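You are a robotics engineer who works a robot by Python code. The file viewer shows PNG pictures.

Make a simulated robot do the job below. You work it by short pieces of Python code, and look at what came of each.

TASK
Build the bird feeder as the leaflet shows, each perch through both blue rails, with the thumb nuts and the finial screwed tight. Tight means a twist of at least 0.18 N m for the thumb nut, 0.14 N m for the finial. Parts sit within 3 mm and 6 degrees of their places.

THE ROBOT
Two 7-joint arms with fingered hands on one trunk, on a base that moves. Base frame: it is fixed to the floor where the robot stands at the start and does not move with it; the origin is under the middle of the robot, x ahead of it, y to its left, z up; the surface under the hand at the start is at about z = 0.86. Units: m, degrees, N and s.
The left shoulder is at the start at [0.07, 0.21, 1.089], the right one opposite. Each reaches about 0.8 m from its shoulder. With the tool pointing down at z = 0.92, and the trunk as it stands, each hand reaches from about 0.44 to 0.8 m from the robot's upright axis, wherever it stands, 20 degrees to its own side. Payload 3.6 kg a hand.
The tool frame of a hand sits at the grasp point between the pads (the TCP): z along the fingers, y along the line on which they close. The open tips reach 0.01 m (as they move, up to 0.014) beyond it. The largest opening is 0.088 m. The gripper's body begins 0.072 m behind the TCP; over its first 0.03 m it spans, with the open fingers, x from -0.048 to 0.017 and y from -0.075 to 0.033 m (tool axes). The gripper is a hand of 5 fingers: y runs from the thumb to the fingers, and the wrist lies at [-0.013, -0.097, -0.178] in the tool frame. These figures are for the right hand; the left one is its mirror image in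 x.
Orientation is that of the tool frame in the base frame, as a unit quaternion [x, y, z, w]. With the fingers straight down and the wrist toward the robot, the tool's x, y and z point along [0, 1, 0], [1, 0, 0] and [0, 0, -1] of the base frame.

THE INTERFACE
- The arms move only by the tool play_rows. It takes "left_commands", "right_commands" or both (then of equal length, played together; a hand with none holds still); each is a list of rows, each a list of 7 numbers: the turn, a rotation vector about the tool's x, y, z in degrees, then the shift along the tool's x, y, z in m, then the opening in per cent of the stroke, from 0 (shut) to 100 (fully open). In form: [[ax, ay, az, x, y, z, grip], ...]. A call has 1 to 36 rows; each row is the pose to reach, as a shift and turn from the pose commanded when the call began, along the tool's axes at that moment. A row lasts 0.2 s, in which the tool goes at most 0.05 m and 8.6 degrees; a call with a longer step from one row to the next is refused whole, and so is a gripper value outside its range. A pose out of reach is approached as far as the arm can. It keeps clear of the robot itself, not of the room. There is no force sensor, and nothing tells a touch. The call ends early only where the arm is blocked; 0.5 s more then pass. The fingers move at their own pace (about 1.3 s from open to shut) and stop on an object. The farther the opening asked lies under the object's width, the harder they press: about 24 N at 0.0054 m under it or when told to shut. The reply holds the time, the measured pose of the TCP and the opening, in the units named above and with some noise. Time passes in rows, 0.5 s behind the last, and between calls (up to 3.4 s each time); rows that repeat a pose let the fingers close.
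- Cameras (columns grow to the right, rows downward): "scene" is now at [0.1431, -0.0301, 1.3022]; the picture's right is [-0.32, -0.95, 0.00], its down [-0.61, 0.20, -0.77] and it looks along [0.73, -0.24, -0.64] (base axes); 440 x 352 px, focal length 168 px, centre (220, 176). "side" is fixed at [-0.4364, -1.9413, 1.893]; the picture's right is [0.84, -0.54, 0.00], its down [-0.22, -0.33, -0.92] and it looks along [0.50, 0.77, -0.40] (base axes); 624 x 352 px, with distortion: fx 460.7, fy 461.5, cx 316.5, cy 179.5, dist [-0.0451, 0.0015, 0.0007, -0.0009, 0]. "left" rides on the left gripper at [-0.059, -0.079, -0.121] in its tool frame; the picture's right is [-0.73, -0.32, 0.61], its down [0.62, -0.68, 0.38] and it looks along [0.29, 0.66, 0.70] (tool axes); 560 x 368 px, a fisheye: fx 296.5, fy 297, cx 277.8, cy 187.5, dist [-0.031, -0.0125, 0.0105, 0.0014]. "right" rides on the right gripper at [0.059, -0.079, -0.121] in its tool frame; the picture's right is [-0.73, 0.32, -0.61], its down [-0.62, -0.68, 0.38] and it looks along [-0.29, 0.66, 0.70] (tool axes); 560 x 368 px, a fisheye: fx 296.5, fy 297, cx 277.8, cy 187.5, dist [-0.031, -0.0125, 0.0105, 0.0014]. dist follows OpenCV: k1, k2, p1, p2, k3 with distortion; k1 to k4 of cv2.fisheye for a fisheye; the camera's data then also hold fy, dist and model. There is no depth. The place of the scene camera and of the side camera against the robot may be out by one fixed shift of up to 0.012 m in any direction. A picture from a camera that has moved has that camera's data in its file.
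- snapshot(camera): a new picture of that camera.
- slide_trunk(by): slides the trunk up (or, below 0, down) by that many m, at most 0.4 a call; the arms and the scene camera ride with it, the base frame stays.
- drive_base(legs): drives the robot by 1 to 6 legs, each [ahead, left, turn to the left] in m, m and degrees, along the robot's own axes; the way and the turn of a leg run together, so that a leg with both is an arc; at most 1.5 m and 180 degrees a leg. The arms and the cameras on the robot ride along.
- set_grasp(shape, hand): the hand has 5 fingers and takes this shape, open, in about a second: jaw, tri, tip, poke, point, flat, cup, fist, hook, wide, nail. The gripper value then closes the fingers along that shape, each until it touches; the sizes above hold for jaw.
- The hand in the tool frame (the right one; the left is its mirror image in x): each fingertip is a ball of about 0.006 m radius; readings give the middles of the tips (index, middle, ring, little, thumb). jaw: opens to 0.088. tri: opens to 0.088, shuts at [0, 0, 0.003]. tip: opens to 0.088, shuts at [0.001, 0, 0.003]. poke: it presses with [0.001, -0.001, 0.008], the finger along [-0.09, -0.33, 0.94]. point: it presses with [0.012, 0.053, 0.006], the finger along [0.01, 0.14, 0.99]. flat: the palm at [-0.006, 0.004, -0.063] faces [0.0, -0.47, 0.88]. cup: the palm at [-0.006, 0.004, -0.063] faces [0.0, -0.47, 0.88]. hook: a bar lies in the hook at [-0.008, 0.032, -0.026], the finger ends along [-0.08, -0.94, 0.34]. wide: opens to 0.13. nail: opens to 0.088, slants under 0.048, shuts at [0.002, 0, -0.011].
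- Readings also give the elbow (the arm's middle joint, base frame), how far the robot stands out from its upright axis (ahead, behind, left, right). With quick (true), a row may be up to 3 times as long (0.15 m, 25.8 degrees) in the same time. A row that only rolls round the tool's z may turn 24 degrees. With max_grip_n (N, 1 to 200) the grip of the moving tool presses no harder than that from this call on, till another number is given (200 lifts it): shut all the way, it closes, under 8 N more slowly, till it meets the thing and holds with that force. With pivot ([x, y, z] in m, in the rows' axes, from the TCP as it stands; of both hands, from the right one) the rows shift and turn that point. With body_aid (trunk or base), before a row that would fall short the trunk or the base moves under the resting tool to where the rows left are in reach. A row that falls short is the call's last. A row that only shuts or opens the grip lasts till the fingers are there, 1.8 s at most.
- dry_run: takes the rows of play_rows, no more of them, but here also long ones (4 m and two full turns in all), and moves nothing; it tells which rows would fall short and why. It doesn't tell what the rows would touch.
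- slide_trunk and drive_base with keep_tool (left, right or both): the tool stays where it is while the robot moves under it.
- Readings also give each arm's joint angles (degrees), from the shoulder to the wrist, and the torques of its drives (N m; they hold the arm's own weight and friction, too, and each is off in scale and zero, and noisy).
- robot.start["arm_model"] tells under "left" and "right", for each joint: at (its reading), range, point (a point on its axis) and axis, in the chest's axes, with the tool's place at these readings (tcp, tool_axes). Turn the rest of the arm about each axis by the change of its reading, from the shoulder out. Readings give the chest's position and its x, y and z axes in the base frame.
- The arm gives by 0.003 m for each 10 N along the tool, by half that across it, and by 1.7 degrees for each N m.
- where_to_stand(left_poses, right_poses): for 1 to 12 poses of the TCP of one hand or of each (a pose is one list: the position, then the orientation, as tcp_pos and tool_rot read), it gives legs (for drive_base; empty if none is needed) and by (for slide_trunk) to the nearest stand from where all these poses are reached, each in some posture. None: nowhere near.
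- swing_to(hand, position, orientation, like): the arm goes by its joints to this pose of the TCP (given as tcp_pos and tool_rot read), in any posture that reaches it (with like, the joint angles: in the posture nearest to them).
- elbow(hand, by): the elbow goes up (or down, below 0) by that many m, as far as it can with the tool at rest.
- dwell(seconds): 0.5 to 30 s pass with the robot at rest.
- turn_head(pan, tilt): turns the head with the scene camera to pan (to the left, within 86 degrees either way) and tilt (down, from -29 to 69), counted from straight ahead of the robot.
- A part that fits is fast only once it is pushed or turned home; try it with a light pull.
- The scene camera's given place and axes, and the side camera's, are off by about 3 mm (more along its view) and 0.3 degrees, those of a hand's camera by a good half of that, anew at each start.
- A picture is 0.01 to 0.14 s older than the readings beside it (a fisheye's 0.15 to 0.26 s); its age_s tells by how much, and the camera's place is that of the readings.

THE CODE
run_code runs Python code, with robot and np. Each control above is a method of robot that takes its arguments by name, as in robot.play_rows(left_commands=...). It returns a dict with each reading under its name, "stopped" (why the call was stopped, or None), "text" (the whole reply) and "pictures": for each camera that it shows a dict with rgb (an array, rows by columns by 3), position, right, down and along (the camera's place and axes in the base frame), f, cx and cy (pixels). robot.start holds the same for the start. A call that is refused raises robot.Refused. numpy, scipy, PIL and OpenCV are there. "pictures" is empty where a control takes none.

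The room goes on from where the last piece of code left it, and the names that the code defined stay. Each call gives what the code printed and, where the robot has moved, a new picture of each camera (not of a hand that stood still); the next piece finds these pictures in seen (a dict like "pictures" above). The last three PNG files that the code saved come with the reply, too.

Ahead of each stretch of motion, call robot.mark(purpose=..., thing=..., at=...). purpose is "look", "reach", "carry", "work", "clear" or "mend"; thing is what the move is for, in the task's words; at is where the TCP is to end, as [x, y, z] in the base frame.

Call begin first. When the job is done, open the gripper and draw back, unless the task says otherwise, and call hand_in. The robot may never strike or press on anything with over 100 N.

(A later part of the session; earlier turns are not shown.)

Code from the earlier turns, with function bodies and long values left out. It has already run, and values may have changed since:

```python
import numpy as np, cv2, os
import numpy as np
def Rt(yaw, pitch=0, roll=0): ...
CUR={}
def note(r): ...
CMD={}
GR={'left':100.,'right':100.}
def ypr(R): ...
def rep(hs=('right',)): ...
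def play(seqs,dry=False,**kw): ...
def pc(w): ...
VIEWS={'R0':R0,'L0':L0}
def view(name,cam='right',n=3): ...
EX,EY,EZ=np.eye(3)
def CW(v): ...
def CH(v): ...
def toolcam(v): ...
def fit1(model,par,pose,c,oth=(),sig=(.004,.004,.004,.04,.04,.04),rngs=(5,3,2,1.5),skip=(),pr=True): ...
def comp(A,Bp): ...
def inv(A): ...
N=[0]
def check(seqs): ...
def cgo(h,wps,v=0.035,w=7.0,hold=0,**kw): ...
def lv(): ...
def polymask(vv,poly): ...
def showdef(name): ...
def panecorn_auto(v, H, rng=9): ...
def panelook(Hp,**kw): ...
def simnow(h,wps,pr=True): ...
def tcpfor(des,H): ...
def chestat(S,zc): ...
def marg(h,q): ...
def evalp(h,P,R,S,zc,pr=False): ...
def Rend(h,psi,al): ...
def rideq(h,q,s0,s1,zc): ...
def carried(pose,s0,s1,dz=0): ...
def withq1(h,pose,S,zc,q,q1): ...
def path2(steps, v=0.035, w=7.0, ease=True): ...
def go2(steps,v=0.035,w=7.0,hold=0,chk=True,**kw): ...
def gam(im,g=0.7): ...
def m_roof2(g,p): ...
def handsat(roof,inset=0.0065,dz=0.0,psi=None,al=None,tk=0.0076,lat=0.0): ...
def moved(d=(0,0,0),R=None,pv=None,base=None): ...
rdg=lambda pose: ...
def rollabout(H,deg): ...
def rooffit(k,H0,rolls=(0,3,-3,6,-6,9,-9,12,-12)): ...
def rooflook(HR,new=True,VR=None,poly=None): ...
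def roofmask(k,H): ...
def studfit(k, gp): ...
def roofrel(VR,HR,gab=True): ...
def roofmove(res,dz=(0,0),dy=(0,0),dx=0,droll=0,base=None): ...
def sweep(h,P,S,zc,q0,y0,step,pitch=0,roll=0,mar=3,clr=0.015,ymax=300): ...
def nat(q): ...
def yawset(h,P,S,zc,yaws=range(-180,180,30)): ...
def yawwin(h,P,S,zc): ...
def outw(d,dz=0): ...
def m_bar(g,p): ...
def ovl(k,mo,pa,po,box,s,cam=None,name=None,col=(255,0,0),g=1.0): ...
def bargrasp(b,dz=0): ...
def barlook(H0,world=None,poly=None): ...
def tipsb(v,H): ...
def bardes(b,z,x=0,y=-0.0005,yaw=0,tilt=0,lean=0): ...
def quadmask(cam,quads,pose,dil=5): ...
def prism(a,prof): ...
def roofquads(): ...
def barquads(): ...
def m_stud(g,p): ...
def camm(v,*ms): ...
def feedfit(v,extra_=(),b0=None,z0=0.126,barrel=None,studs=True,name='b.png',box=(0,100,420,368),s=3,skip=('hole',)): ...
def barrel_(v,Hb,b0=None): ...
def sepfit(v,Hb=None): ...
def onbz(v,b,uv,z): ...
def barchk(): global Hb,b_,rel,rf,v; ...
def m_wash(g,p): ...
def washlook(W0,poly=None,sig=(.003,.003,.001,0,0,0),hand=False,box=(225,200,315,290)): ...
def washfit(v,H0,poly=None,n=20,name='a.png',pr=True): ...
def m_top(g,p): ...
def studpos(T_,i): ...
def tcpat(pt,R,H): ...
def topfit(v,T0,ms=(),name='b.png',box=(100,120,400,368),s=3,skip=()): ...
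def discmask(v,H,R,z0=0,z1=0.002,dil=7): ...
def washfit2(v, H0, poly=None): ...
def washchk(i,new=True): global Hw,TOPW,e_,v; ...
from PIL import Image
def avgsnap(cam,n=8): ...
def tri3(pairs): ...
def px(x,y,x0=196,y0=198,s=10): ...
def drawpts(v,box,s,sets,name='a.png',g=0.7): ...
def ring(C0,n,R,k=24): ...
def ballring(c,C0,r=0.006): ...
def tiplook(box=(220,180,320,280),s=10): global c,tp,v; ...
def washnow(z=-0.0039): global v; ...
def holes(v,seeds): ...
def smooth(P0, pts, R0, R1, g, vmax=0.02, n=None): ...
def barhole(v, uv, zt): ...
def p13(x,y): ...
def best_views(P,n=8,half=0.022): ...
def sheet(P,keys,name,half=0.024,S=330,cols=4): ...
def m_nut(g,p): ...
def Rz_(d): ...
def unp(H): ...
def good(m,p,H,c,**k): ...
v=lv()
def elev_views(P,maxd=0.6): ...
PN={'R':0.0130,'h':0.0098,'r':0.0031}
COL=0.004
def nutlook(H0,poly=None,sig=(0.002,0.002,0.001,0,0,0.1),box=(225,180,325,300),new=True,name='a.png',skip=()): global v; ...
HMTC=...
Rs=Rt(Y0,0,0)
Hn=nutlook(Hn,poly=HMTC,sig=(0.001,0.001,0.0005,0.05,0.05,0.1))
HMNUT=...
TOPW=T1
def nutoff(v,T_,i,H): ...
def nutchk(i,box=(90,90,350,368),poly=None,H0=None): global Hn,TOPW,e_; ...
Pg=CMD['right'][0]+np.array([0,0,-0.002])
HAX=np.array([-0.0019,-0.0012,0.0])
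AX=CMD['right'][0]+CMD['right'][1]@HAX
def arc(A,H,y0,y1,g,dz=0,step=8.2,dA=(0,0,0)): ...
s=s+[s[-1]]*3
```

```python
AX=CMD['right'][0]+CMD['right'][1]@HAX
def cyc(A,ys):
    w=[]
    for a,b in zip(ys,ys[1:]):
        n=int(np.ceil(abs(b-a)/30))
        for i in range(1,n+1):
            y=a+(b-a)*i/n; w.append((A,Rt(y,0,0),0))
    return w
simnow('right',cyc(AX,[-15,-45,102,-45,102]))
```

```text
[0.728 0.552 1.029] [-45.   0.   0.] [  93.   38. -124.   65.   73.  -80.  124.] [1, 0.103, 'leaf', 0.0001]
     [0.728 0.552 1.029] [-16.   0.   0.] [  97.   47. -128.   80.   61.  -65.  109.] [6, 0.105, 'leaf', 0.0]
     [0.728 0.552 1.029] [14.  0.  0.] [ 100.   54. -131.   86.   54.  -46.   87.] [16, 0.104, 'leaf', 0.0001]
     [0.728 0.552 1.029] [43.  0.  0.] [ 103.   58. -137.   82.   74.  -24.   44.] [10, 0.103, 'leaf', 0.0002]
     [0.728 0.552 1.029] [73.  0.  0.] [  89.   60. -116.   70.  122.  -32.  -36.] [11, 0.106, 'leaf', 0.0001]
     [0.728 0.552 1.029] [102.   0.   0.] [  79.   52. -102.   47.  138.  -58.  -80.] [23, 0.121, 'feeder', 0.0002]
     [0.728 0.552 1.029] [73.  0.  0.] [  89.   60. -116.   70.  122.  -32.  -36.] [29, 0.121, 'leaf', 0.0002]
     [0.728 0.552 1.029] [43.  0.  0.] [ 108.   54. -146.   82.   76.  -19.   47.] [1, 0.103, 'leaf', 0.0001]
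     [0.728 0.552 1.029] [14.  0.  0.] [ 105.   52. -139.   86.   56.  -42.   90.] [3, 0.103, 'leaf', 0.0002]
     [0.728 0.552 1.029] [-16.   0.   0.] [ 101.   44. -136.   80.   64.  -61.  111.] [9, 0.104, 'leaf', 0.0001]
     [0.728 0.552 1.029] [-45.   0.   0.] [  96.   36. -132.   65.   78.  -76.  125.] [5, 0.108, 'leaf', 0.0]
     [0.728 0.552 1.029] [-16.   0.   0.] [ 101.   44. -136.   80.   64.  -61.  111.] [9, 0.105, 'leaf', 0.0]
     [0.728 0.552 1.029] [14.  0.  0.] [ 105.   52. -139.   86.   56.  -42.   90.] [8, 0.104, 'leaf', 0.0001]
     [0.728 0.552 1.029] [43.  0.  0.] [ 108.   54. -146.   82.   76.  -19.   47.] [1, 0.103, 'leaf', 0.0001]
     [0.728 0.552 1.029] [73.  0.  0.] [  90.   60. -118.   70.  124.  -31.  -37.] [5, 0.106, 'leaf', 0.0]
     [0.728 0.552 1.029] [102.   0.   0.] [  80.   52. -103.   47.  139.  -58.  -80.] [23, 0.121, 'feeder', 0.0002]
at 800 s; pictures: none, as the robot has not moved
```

```python
def rolls(y0,y1,step):
    n=int(np.ceil(abs(y1-y0)/step-1e-9))
    wt=np.r_[0.5,np.ones(max(n-1,0)),0.5] if n>=2 else np.ones(1)
    return list(y0+(y1-y0)*np.cumsum(wt)/wt.sum())
def pivrows(seq,H,h='right',**kw):
    # seq: (yaw, grip, dz down) about the vertical axis through H (tool frame)
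    P0,R0=CMD[h]; y0=ypr(R0)[0]; A=P0+R0@H
    rows=[[0,0,float(y0-y),0,0,float(dz),float(g)] for y,g,dz in seq]
    r=note(robot.play_rows(**{h+'_commands':rows},pivot=[float(x) for x in H],**kw))
    y,g,dz=seq[-1]; R=Rt(y,0,0); CMD[h]=(A-np.array([0,0,dz])-R@H,R); GR[h]=g
    ex=[l for l in r['text'].split('\n') if not any(l.startswith(k) for k in CUR)]
    if r['stopped'] or any(e.strip() for e in ex): print('STOP',r['stopped'],ex)
    rep([h]); return r
def cycle(ya,yb,yc,go=pc(0.038),up=0.0006,down=0.0011,fwd=14,hold=2):
    back=rolls(ya,yb,23); f=rolls(yb,yc,fwd)
    seq=[(ya,go,0)]+[(y,go,-up*(i+1)/len(back)) for i,y in enumerate(back)]+[(yb,go,-up),(yb,0,-up)]+[(y,0,-up+down*(i+1)/len(f)) for i,y in enumerate(f)]
    return seq+[seq[-1]]*hold
print(ypr(CMD['right'][1]))
seq=cycle(-15,102,-15); print(len(seq))
try:
    r=pivrows(seq,HAX); nutchk(0,box=(40,20,330,368))
except robot.Refused as e: print('refused',e)
```

```text
[-15.   0.   0.]
22
right P [0.7297 0.5527 1.0276] ypr [-14.98   0.     0.  ] err mm [ 0.4 -0.8 -0.5] open 0.0149 
   q [74.9, 53.8, -91.7, 82.5, 44.8, -78.2, 99.3] tq [12.1, 0.83, 4.38, 0.34, 0.13, -0.01, 0.07] elbow [0.531 0.299 1.282] clear {'leaf': 0.095, 'feeder': 0.118}
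   stand [ 0.028  0.417 45.2  ] chest z 1.3388 t 806.6
v242 nut in tool [-0.8 -1.1  8.2] n [ 0.049 -0.024 -0.999] phase -5 good 0.54 tips [[7.0, 9.8, 3.2], [-6.9, 13.7, 4.3], [0.7, -17.1, 3.0]]
   top [0.7286 0.6269 1.0003] [88.89 -0.03 -0.13] good 0.95
   collar from stud tip (u,v,z) [ 1.87  1.17 -8.99] nut axis [-0.01   0.051  0.999]
at 807 s; pictures: scene, side, a.png, b.png
```

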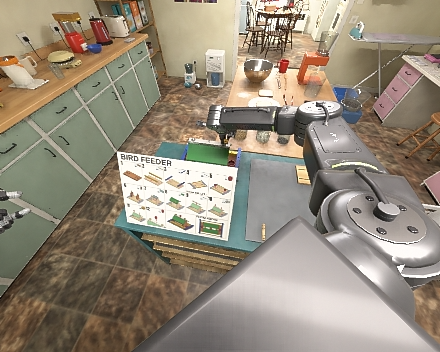

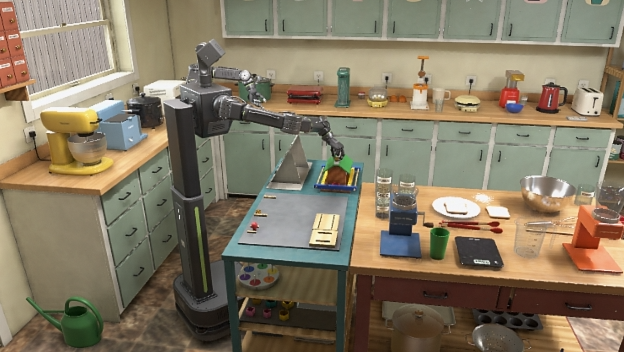

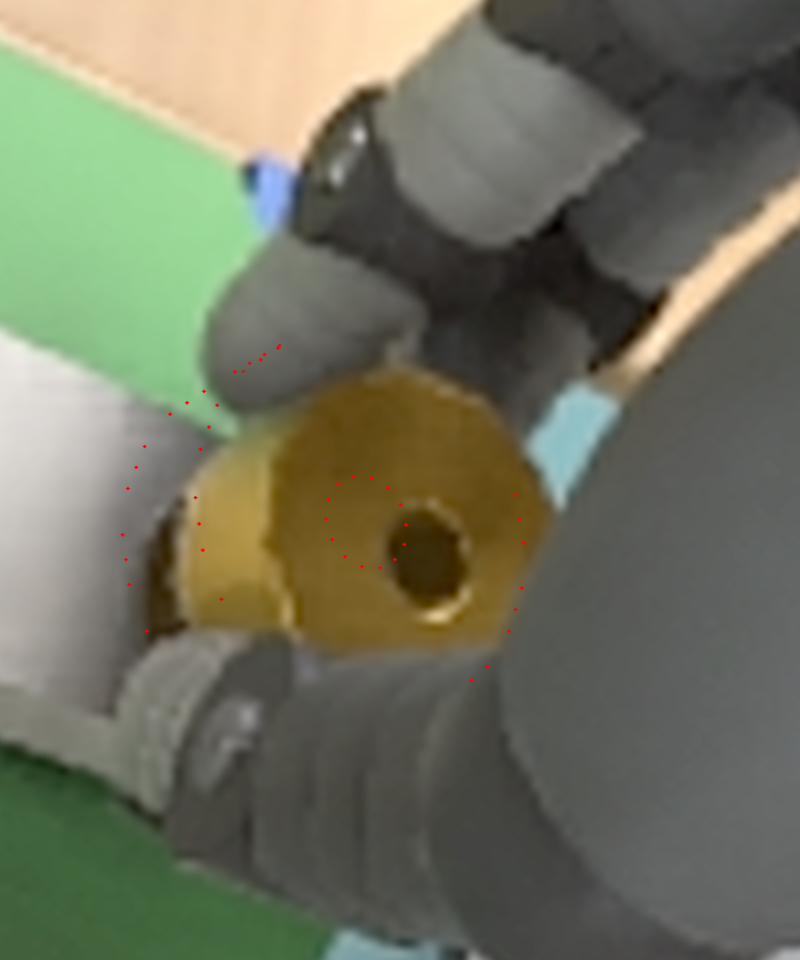

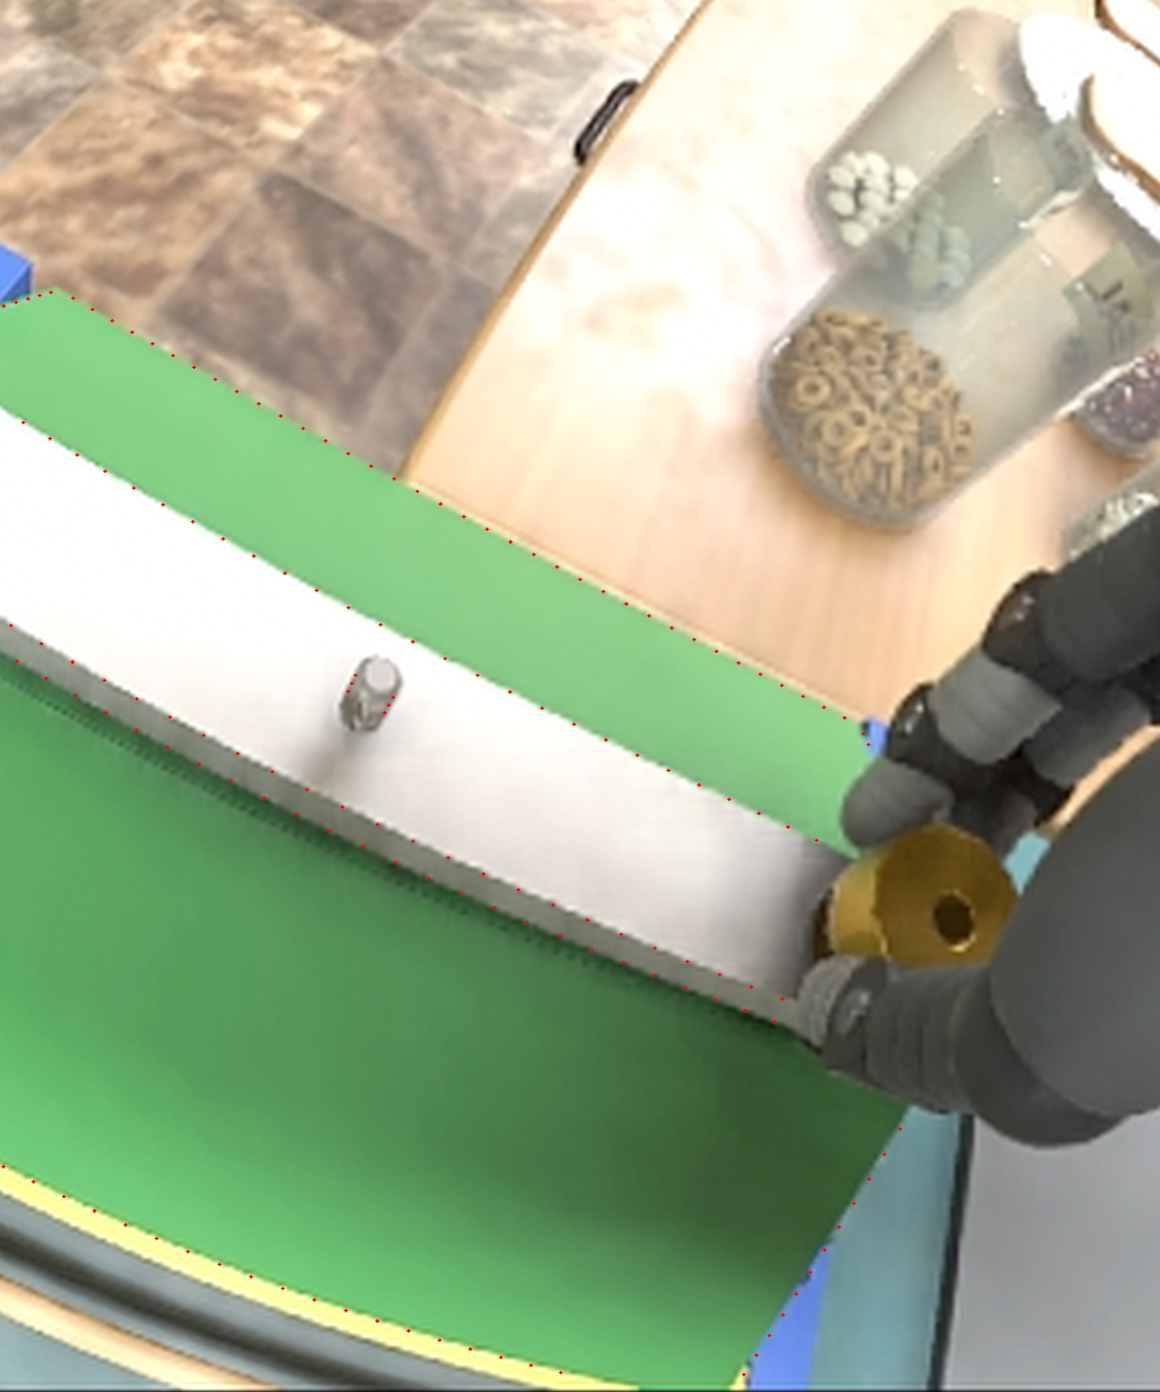

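```python
def nutz(k,i,T_=None,poly=None,name='a.png',box=(225,195,325,295),tilt=0.03,top=True):
    if T_ is None:
        polymask(k,HMNUT); T_=unp(topfit(k,TOPW,[],name='b.png',box=(40,20,330,368),s=3,skip=('stud%d'%i,'tip%d'%i)))
    tc=toolcam(k); S_=comp(inv(tc),(studpos(T_,i),T_[1])); polymask(k,poly or HMTC); cH=CH(k); L=[]
    for dz in (-0.001,-0.003,-0.005,-0.007):
        for ph in (0,10,20):
            H=unp(fit1(m_nut,PN,(S_[0]+S_[1][:,2]*dz,S_[1]@Rz_(ph)),cH,sig=(0.0006,0.0006,0.003,tilt,tilt,0.2),rngs=(6,4,2,1.5),pr=False)); L.append((good(m_nut,PN,H,cH),H))
    L.sort(key=lambda a:-a[0]); g,H=L[0]; W=comp(tc,H); e=W[0]-W[1][:,2]*COL-studpos(T_,i)
    print(k,'collar-tip',np.round(e*1000,2),'axis',np.round(W[1][:,2],3),'phase world %.0f'%(np.degrees(np.arctan2(W[1][1,0],W[1][0,0]))%30),'in tool',np.round(H[0]*1000,1),'good %.2f'%g,[round(float((comp(tc,h)[0]-studpos(T_,i))[2]-COL)*1000,1) for gg,h in L[:4]])
    ovl(k,m_nut,PN,H,box,6,cam=cH,name=name,g=0.7); return H,T_
ims=[]
for k in ['v240','v241','v242']:
    H,T_=nutz(k,0); ims.append(np.array(Image.open('a.png').convert('RGB')))
Image.fromarray(np.hstack(ims)).save('a.png')
```

```text
top [0.7269 0.6267 1.0015] [89.31 -0.11 -0.04] good 0.92
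v240 collar-tip [-0.04  0.1  -6.51] axis [0.035 0.03  0.999] phase world 3 in tool [-1.9 -1.2  7.6] good 0.89 [-6.5, -6.4, -6.5, -6.5]
   top [0.7276 0.6271 0.9996] [89.01 -0.02  0.17] good 0.95
v241 collar-tip [-0.3  -0.34 -6.62] axis [ 0.002 -0.015  1.   ] phase world 12 in tool [-2.  -1.3  6.7] good 0.84 [-6.6, -6.6, -6.7, -6.7]
   top [0.7286 0.6269 1.0003] [88.88 -0.02 -0.15] good 0.95
v242 collar-tip [-0.89 -0.79 -5.46] axis [-0.011 -0.02   1.   ] phase world 4 in tool [-3.7 -3.2  4.7] good 0.97 [-5.5, -5.5, -5.3, -5.3]
at 807 s; pictures: b.png, a.png
```

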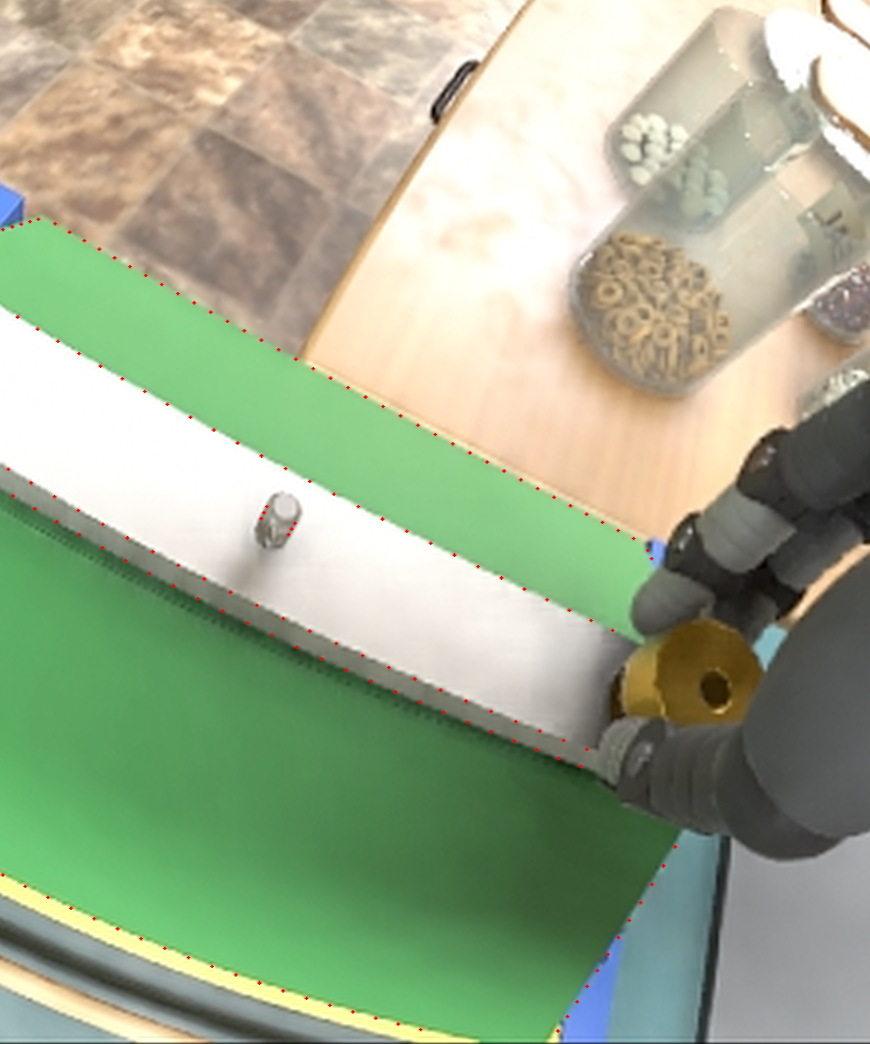

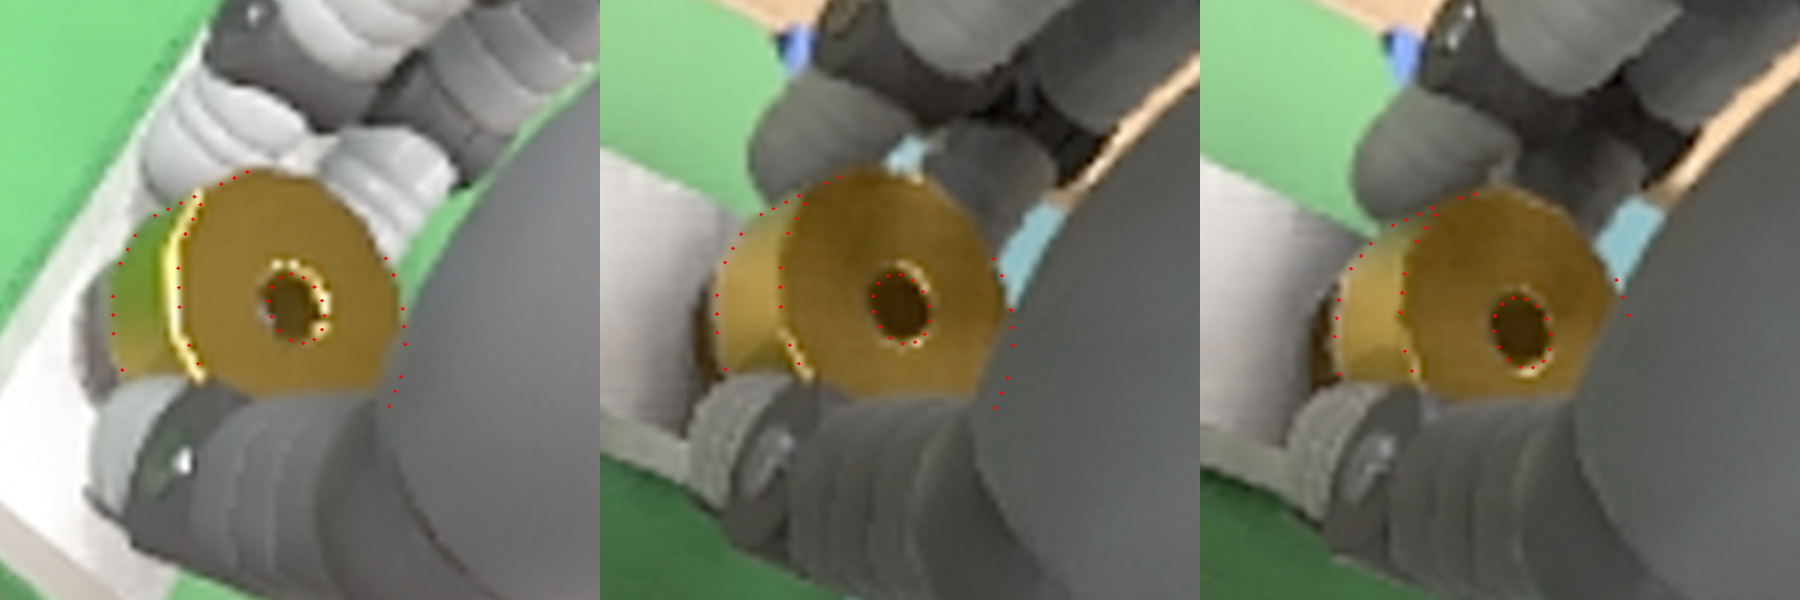

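```python
r=pivrows([(-15,pc(0.038),0),(-15,pc(0.038),-0.002),(-15,pc(0.038),-0.002),(-15,pc(0.038),-0.002)],HAX)
HMO=[(230,280),(240,268),(256,268),(270,276),(290,268),(296,245),(308,226),(292,232),(277,226),(274,213),(262,216),(257,202),(272,180),(300,150),(345,122),(560,120),(560,368),(420,368),(420,346),(398,326),(386,296),(378,280),(340,305),(305,320),(270,314),(236,304)]
def nutfree(i,new=True):
    global v,TOPW,Hn
    if new: N[0]+=1; v=lv(); view(v,'right',6)
    m=VIEWS[v]; polymask(v,[(230,280),(240,268),(238,245),(246,225),(257,215),(257,202),(272,180),(300,150),(345,122),(560,120),(560,368),(420,368),(420,346),(398,326),(386,296),(378,280),(340,305),(305,320),(270,314),(236,304)])
    TOPW=unp(topfit(v,TOPW,[],name='b.png',box=(0,60,330,368),s=3,skip=('stud%d'%i,'tip%d'%i)))
    Hn,_=nutz(v,i,TOPW,poly=HMO,box=(220,190,320,300),tilt=0.02)
    Image.open('a.png').resize((900,990),Image.BICUBIC).save('a.png')
nutfree(0)
```

```text
right P [0.729  0.5542 1.0297] ypr [-15.09  -0.14  -0.08] err mm [-0.3  0.7 -0.4] open 0.0387 
   q [75.9, 53.6, -93.3, 82.2, 45.5, -77.6, 99.7] tq [13.57, 1.44, 5.09, 0.17, -0.42, -0.04, 0.19] elbow [0.533 0.298 1.293] clear {'leaf': 0.1}
   stand [ 0.028  0.417 45.2  ] chest z 1.3426 t 808.6
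   top [0.7291 0.6282 1.0014] [89.24 -0.07  0.21] good 0.95
v243 collar-tip [-0.68 -0.81 -5.95] axis [ 0.001 -0.02   1.   ] phase world 5 in tool [-3.6 -1.7  7.4] good 0.93 [-5.9, -5.9, -6.0, -6.1]
at 809 s; pictures: scene, right, side, b.png, a.png
```

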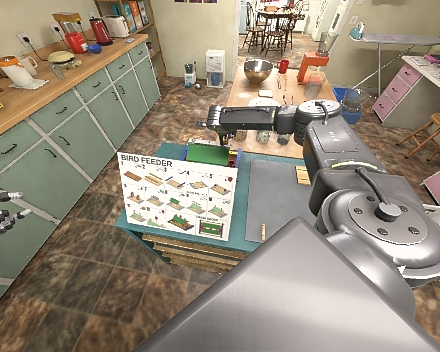

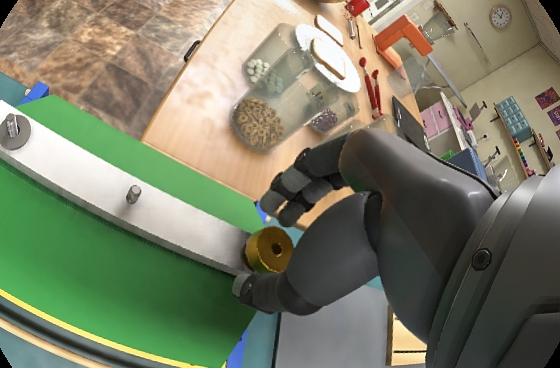

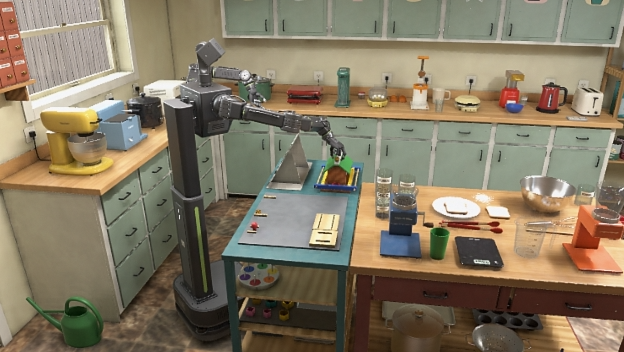

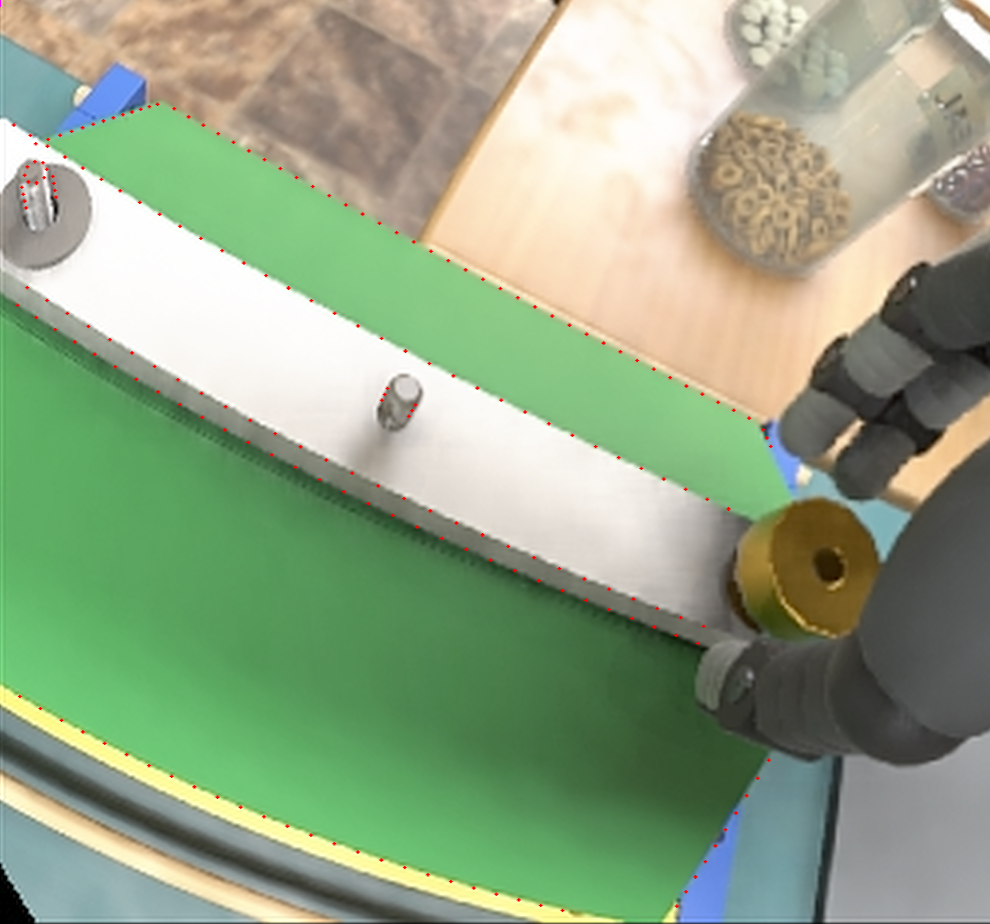

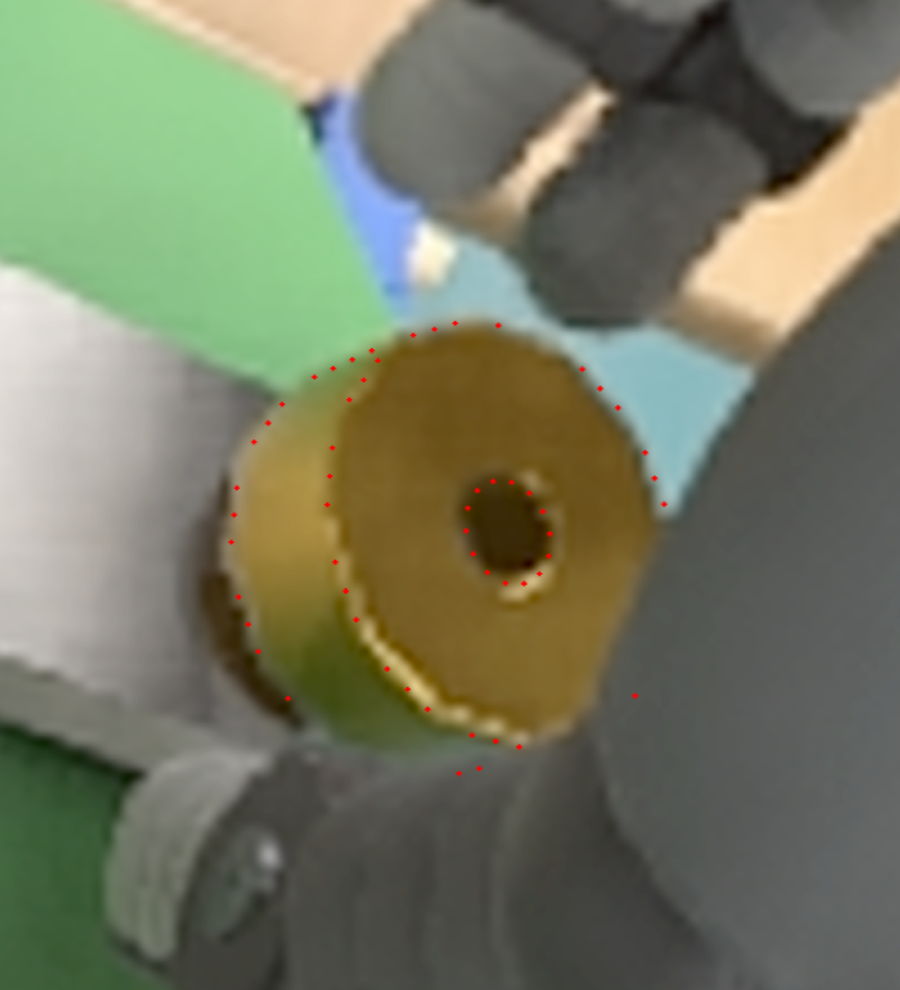

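```python
ims=[]
for k in ['v236','v240','v243']:
    polymask(k,HMNUT); T_=unp(topfit(k,TOPW,[],name='b.png',box=(40,20,330,368),s=3,skip=('stud0','tip0')))
    c=CW(k); S0=studpos(T_,0); zb=S0[2]-0.01303
    B0_=np.array([S0[0],S0[1],zb])
    drawpts(k,(228,220,278,280),12,[(c,ring(B0_,EZ,0.0099,40),(255,0,255)),(c,ring(B0_+EZ*0.0023,EZ,0.0099,40),(0,255,255)),(c,ring(B0_+EZ*0.0063,EZ,0.0128,48),(255,0,0)),(c,ring(B0_+EZ*0.0105,EZ,0.0128,48),(0,255,0))],'a.png',0.7)
    ims.append(np.array(Image.open('a.png').convert('RGB')))
Image.fromarray(np.hstack(ims)).save('a.png')
```

```text
top [0.7288 0.6263 1.0006] [89.5  -0.07  0.05] good 0.91
   top [0.7269 0.6268 1.0013] [89.33 -0.13  0.06] good 0.91
   top [0.7291 0.6282 1.0014] [89.26 -0.09  0.25] good 0.93
at 809 s; pictures: b.png, a.png
```

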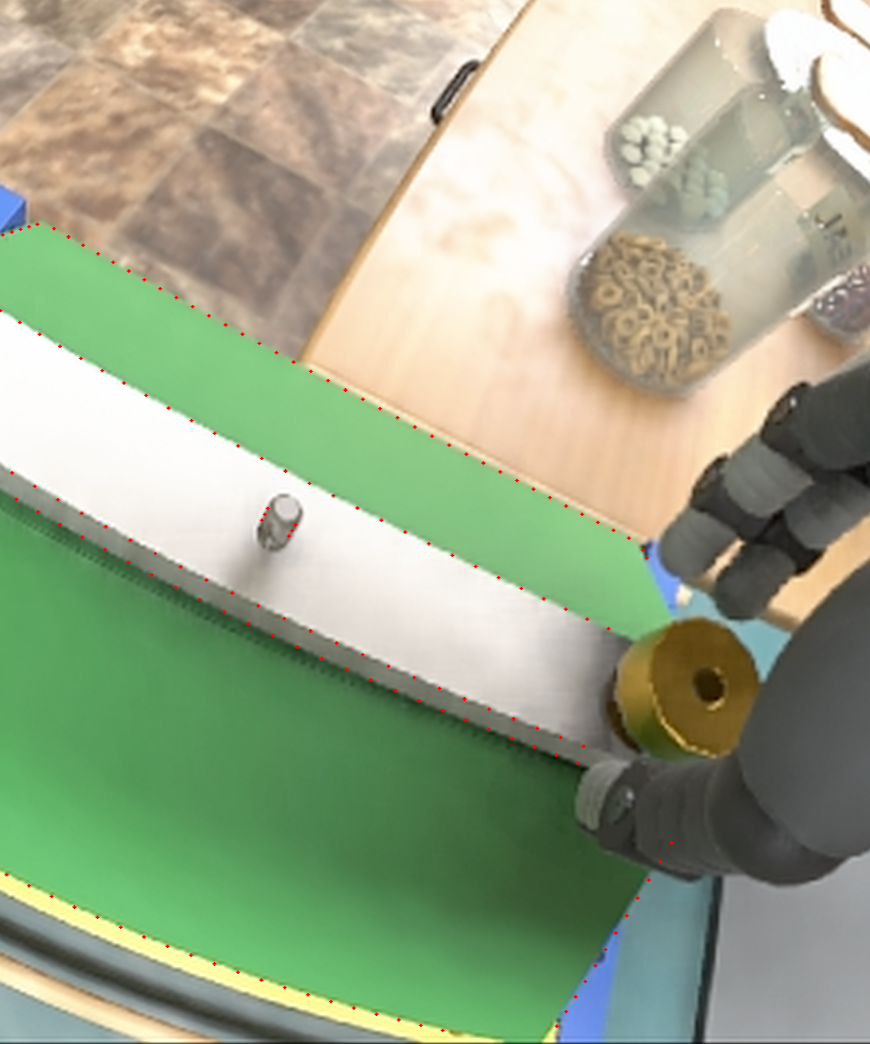

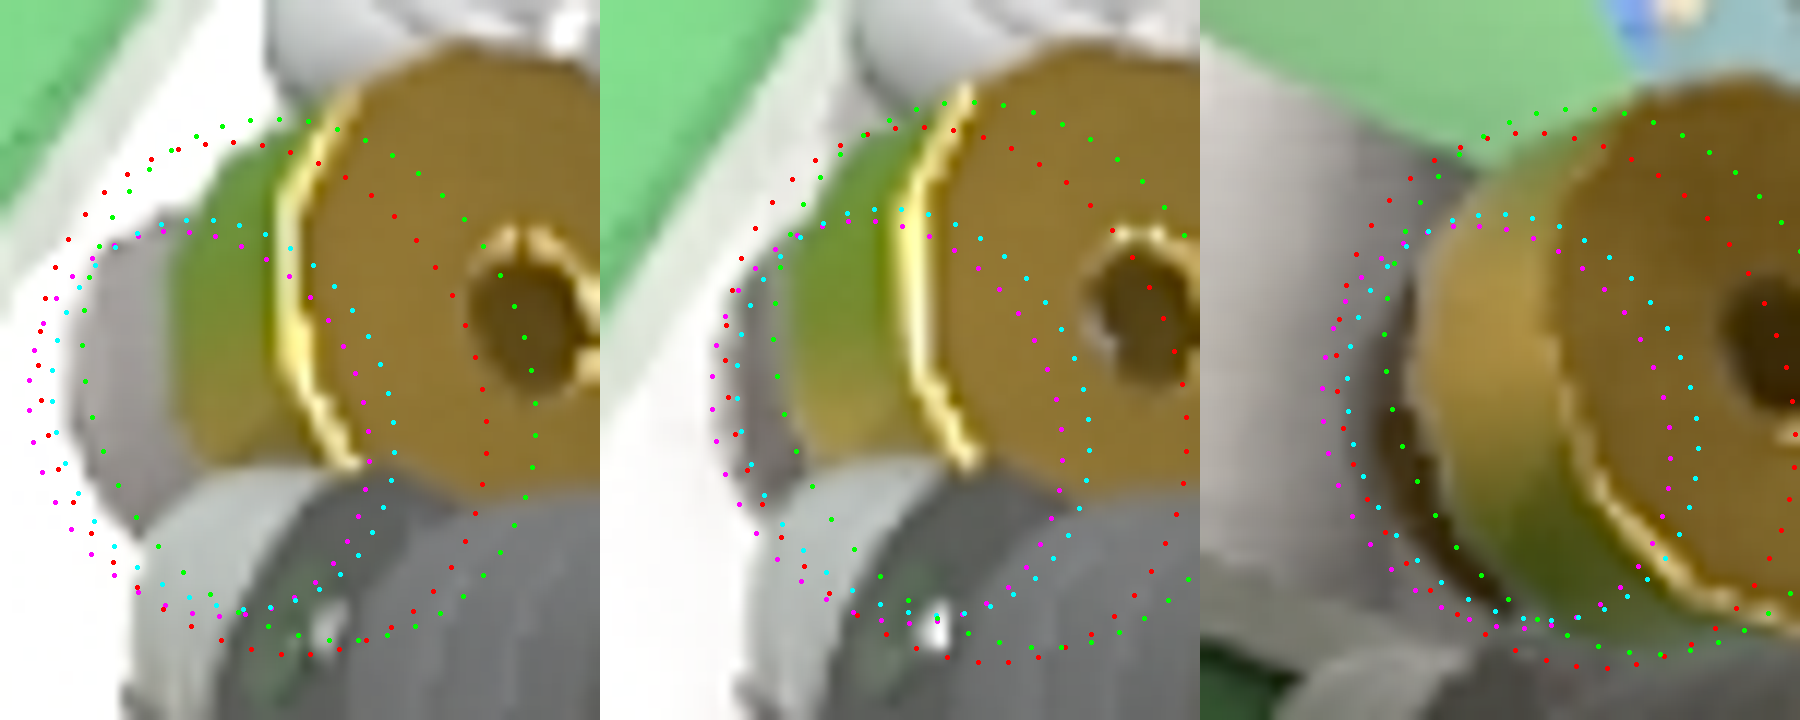

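```python
def holepx(k):
    im=VIEWS[k]['rgb'].astype(float)[232:266,258:292]; g=im.sum(2); g2=ndi.gaussian_filter(g,2.0); yy,xx=np.unravel_index(np.argmin(g2[6:-6,6:-6]),g2[6:-6,6:-6].shape); yy+=6; xx+=6
    thr=(g2[yy,xx]+np.median(g))/2; lab,n=ndi.label(g<thr); m=lab==lab[yy,xx]; Y,X=np.nonzero(m); return X.mean()+258,Y.mean()+232
def cres(keys,name='a.png',g=0.6):
    ims=[]
    for k in keys:
        x,y=holepx(k); print(k,round(x,2),round(y,2))
        im=(255*(VIEWS[k]['rgb']/255.)**g).astype(np.uint8)
        M=np.array([[1/12,0,x-42],[0,1/12,y-22]]); o=cv2.warpAffine(im,M,(600,620),flags=cv2.INTER_CUBIC|cv2.WARP_INVERSE_MAP)
        for xx in range(0,600,48): o[:12,xx]=255
        ims.append(o)
    Image.fromarray(np.hstack(ims)).save(name)
import cv2
cres(['v241','v242','v243'])
import matplotlib
matplotlib.use('Agg')
import matplotlib.pyplot as plt
def prof(keys,name='b.png'):
    plt.figure(figsize=(10,6))
    for k in keys:
        x,y=holepx(k); im=VIEWS[k]['rgb'].astype(float); t=np.arange(20,44,0.1); acc=0
        for a in np.radians([158,161,164,167,170]):
            acc=acc+ndi.map_coordinates(im[...,0],[y+t*np.sin(a),x+t*np.cos(a)],order=3)
        plt.plot(t,acc/5,label=k)
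    plt.legend(); plt.grid(); plt.xticks(range(20,45)); plt.savefig(name); plt.close()
prof(['v241','v242','v243'])
```

```text
v241 274.56 245.71
v242 278.22 249.72
v243 276.04 248.34
Traceback (most recent call last):
  File "code489", line 15, in <module>
    import matplotlib
ModuleNotFoundError: No module named 'matplotlib'
at 809 s; pictures: a.png
```

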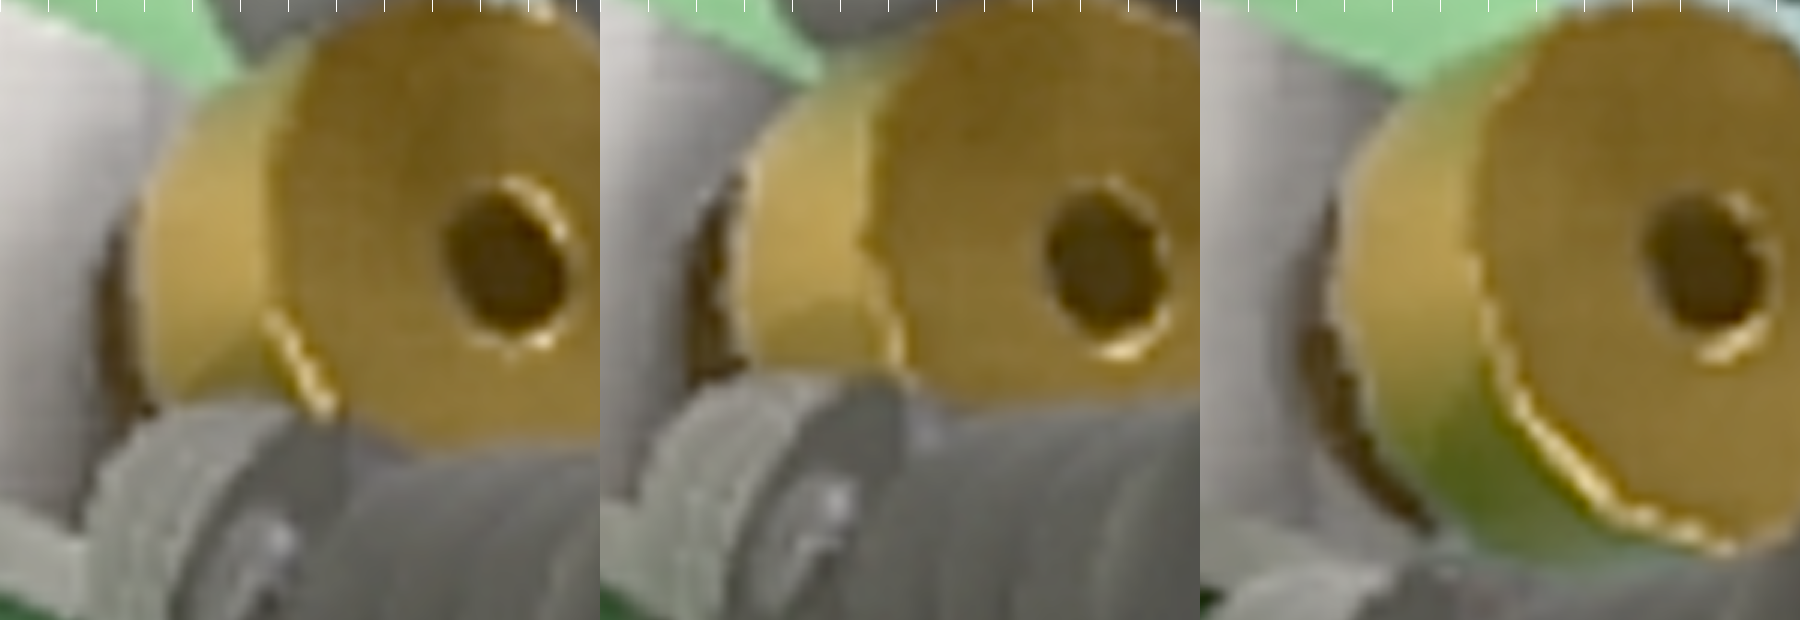

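```python
def pivseq(seq,H,h='right',**kw):
    # seq: (yaw, grip, world shift of the axis) about the vertical axis through H
    P0,R0=CMD[h]; y0=ypr(R0)[0]; A=P0+R0@H
    rows=[[0,0,float(y0-y)]+[float(x) for x in R0.T@np.array(d,float)]+[float(g)] for y,g,d in seq]
    r=note(robot.play_rows(**{h+'_commands':rows},pivot=[float(x) for x in H],**kw))
    y,g,d=seq[-1]; R=Rt(y,0,0); CMD[h]=(A+np.array(d)-R@H,R); GR[h]=g
    ex=[l for l in r['text'].split('\n') if not any(l.startswith(k) for k in CUR)]
    if r['stopped'] or any(e.strip() for e in ex): print('STOP',r['stopped'],ex)
    rep([h]); return r
def half(ya,yb,yc,sh,press,down,go=pc(0.038),fwd=14,hold=2):
    back=rolls(ya,yb,23); f=rolls(yb,yc,fwd); sh=np.array(sh,float)
    seq=[(y,go,sh*(i+1)/len(back)) for i,y in enumerate(back)]+[(yb,go,sh),(yb,0,sh)]
    seq+=[(y,0,sh-EZ*(press*min(1,(i+1)/2)+down*(i+1)/len(f))) for i,y in enumerate(f)]
    return seq+[seq[-1]]*hold
seq=half(-15,100,-12,(-0.0003,-0.0012,0.0025),0.0025,0.0022,hold=3)
r=pivseq(seq,HAX)
N[0]+=1; v=lv(); view(v,'right',4); va=v
r=pivseq([(-12,0,(0,0,0.002)),(-12,0,(0,0,0.004)),(-12,0,(0,0,0.0055))]+[(-12,0,(0,0,0.0055))]*3,HAX)
N[0]+=1; v=lv(); view(v,'right',4); vb=v
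for k in (va,vb): nutz(k,0); print(np.round(VIEWS[k]['tips'][[0,1,4]]*1000,1).tolist())
cres(['v243',va,vb])
```

```text
right P [0.7285 0.5517 1.0281] ypr [-11.61   0.25   0.04] err mm [-0.5 -0.7  0.2] open 0.0188 
   q [77.9, 54.7, -96.5, 83.6, 45.7, -74.7, 98.4] tq [12.26, 1.32, 4.62, -0.75, -0.43, -0.04, 0.19] elbow [0.53  0.296 1.294] clear {'leaf': 0.099, 'feeder': 0.118}
   stand [ 0.028  0.417 45.2  ] chest z 1.3393 t 813.7
right P [0.727  0.5517 1.0306] ypr [-11.87  -0.04  -0.11] err mm [-1.9 -0.7 -2.8] open 0.0176 
   q [78.1, 55.1, -96.2, 84.4, 46.0, -75.5, 98.2] tq [14.21, 1.46, 6.06, -0.11, -0.71, -0.07, 0.18] elbow [0.533 0.295 1.294] clear {'leaf': 0.1}
   stand [ 0.028  0.417 45.2  ] chest z 1.339 t 815.4
   top [0.7299 0.6269 0.9996] [89.24 -0.14  0.18] good 0.93
v244 collar-tip [-0.16 -0.33 -7.36] axis [-0.002 -0.014  1.   ] phase world 19 in tool [-1.4 -1.2  6.8] good 0.89 [-7.4, -7.1, -7.2, -7.2]
[[8.4, 12.2, 3.3], [-7.3, 14.5, 2.8], [0.2, -17.3, 2.2]]
   top [0.7273 0.6271 1.001 ] [89.2   0.29 -0.03] good 0.94
v245 collar-tip [-0.62 -0.46 -6.44] axis [-0.006 -0.022  1.   ] phase world 18 in tool [-1.2 -1.7  7.6] good 0.87 [-6.4, -6.6, -6.5, -6.7]
[[7.6, 13.0, 2.9], [-6.9, 14.5, 4.2], [0.0, -16.3, 3.2]]
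v243 276.04 248.34
v244 273.67 245.05
v245 272.57 246.07
at 815 s; pictures: scene, right, side, b.png, a.png
```

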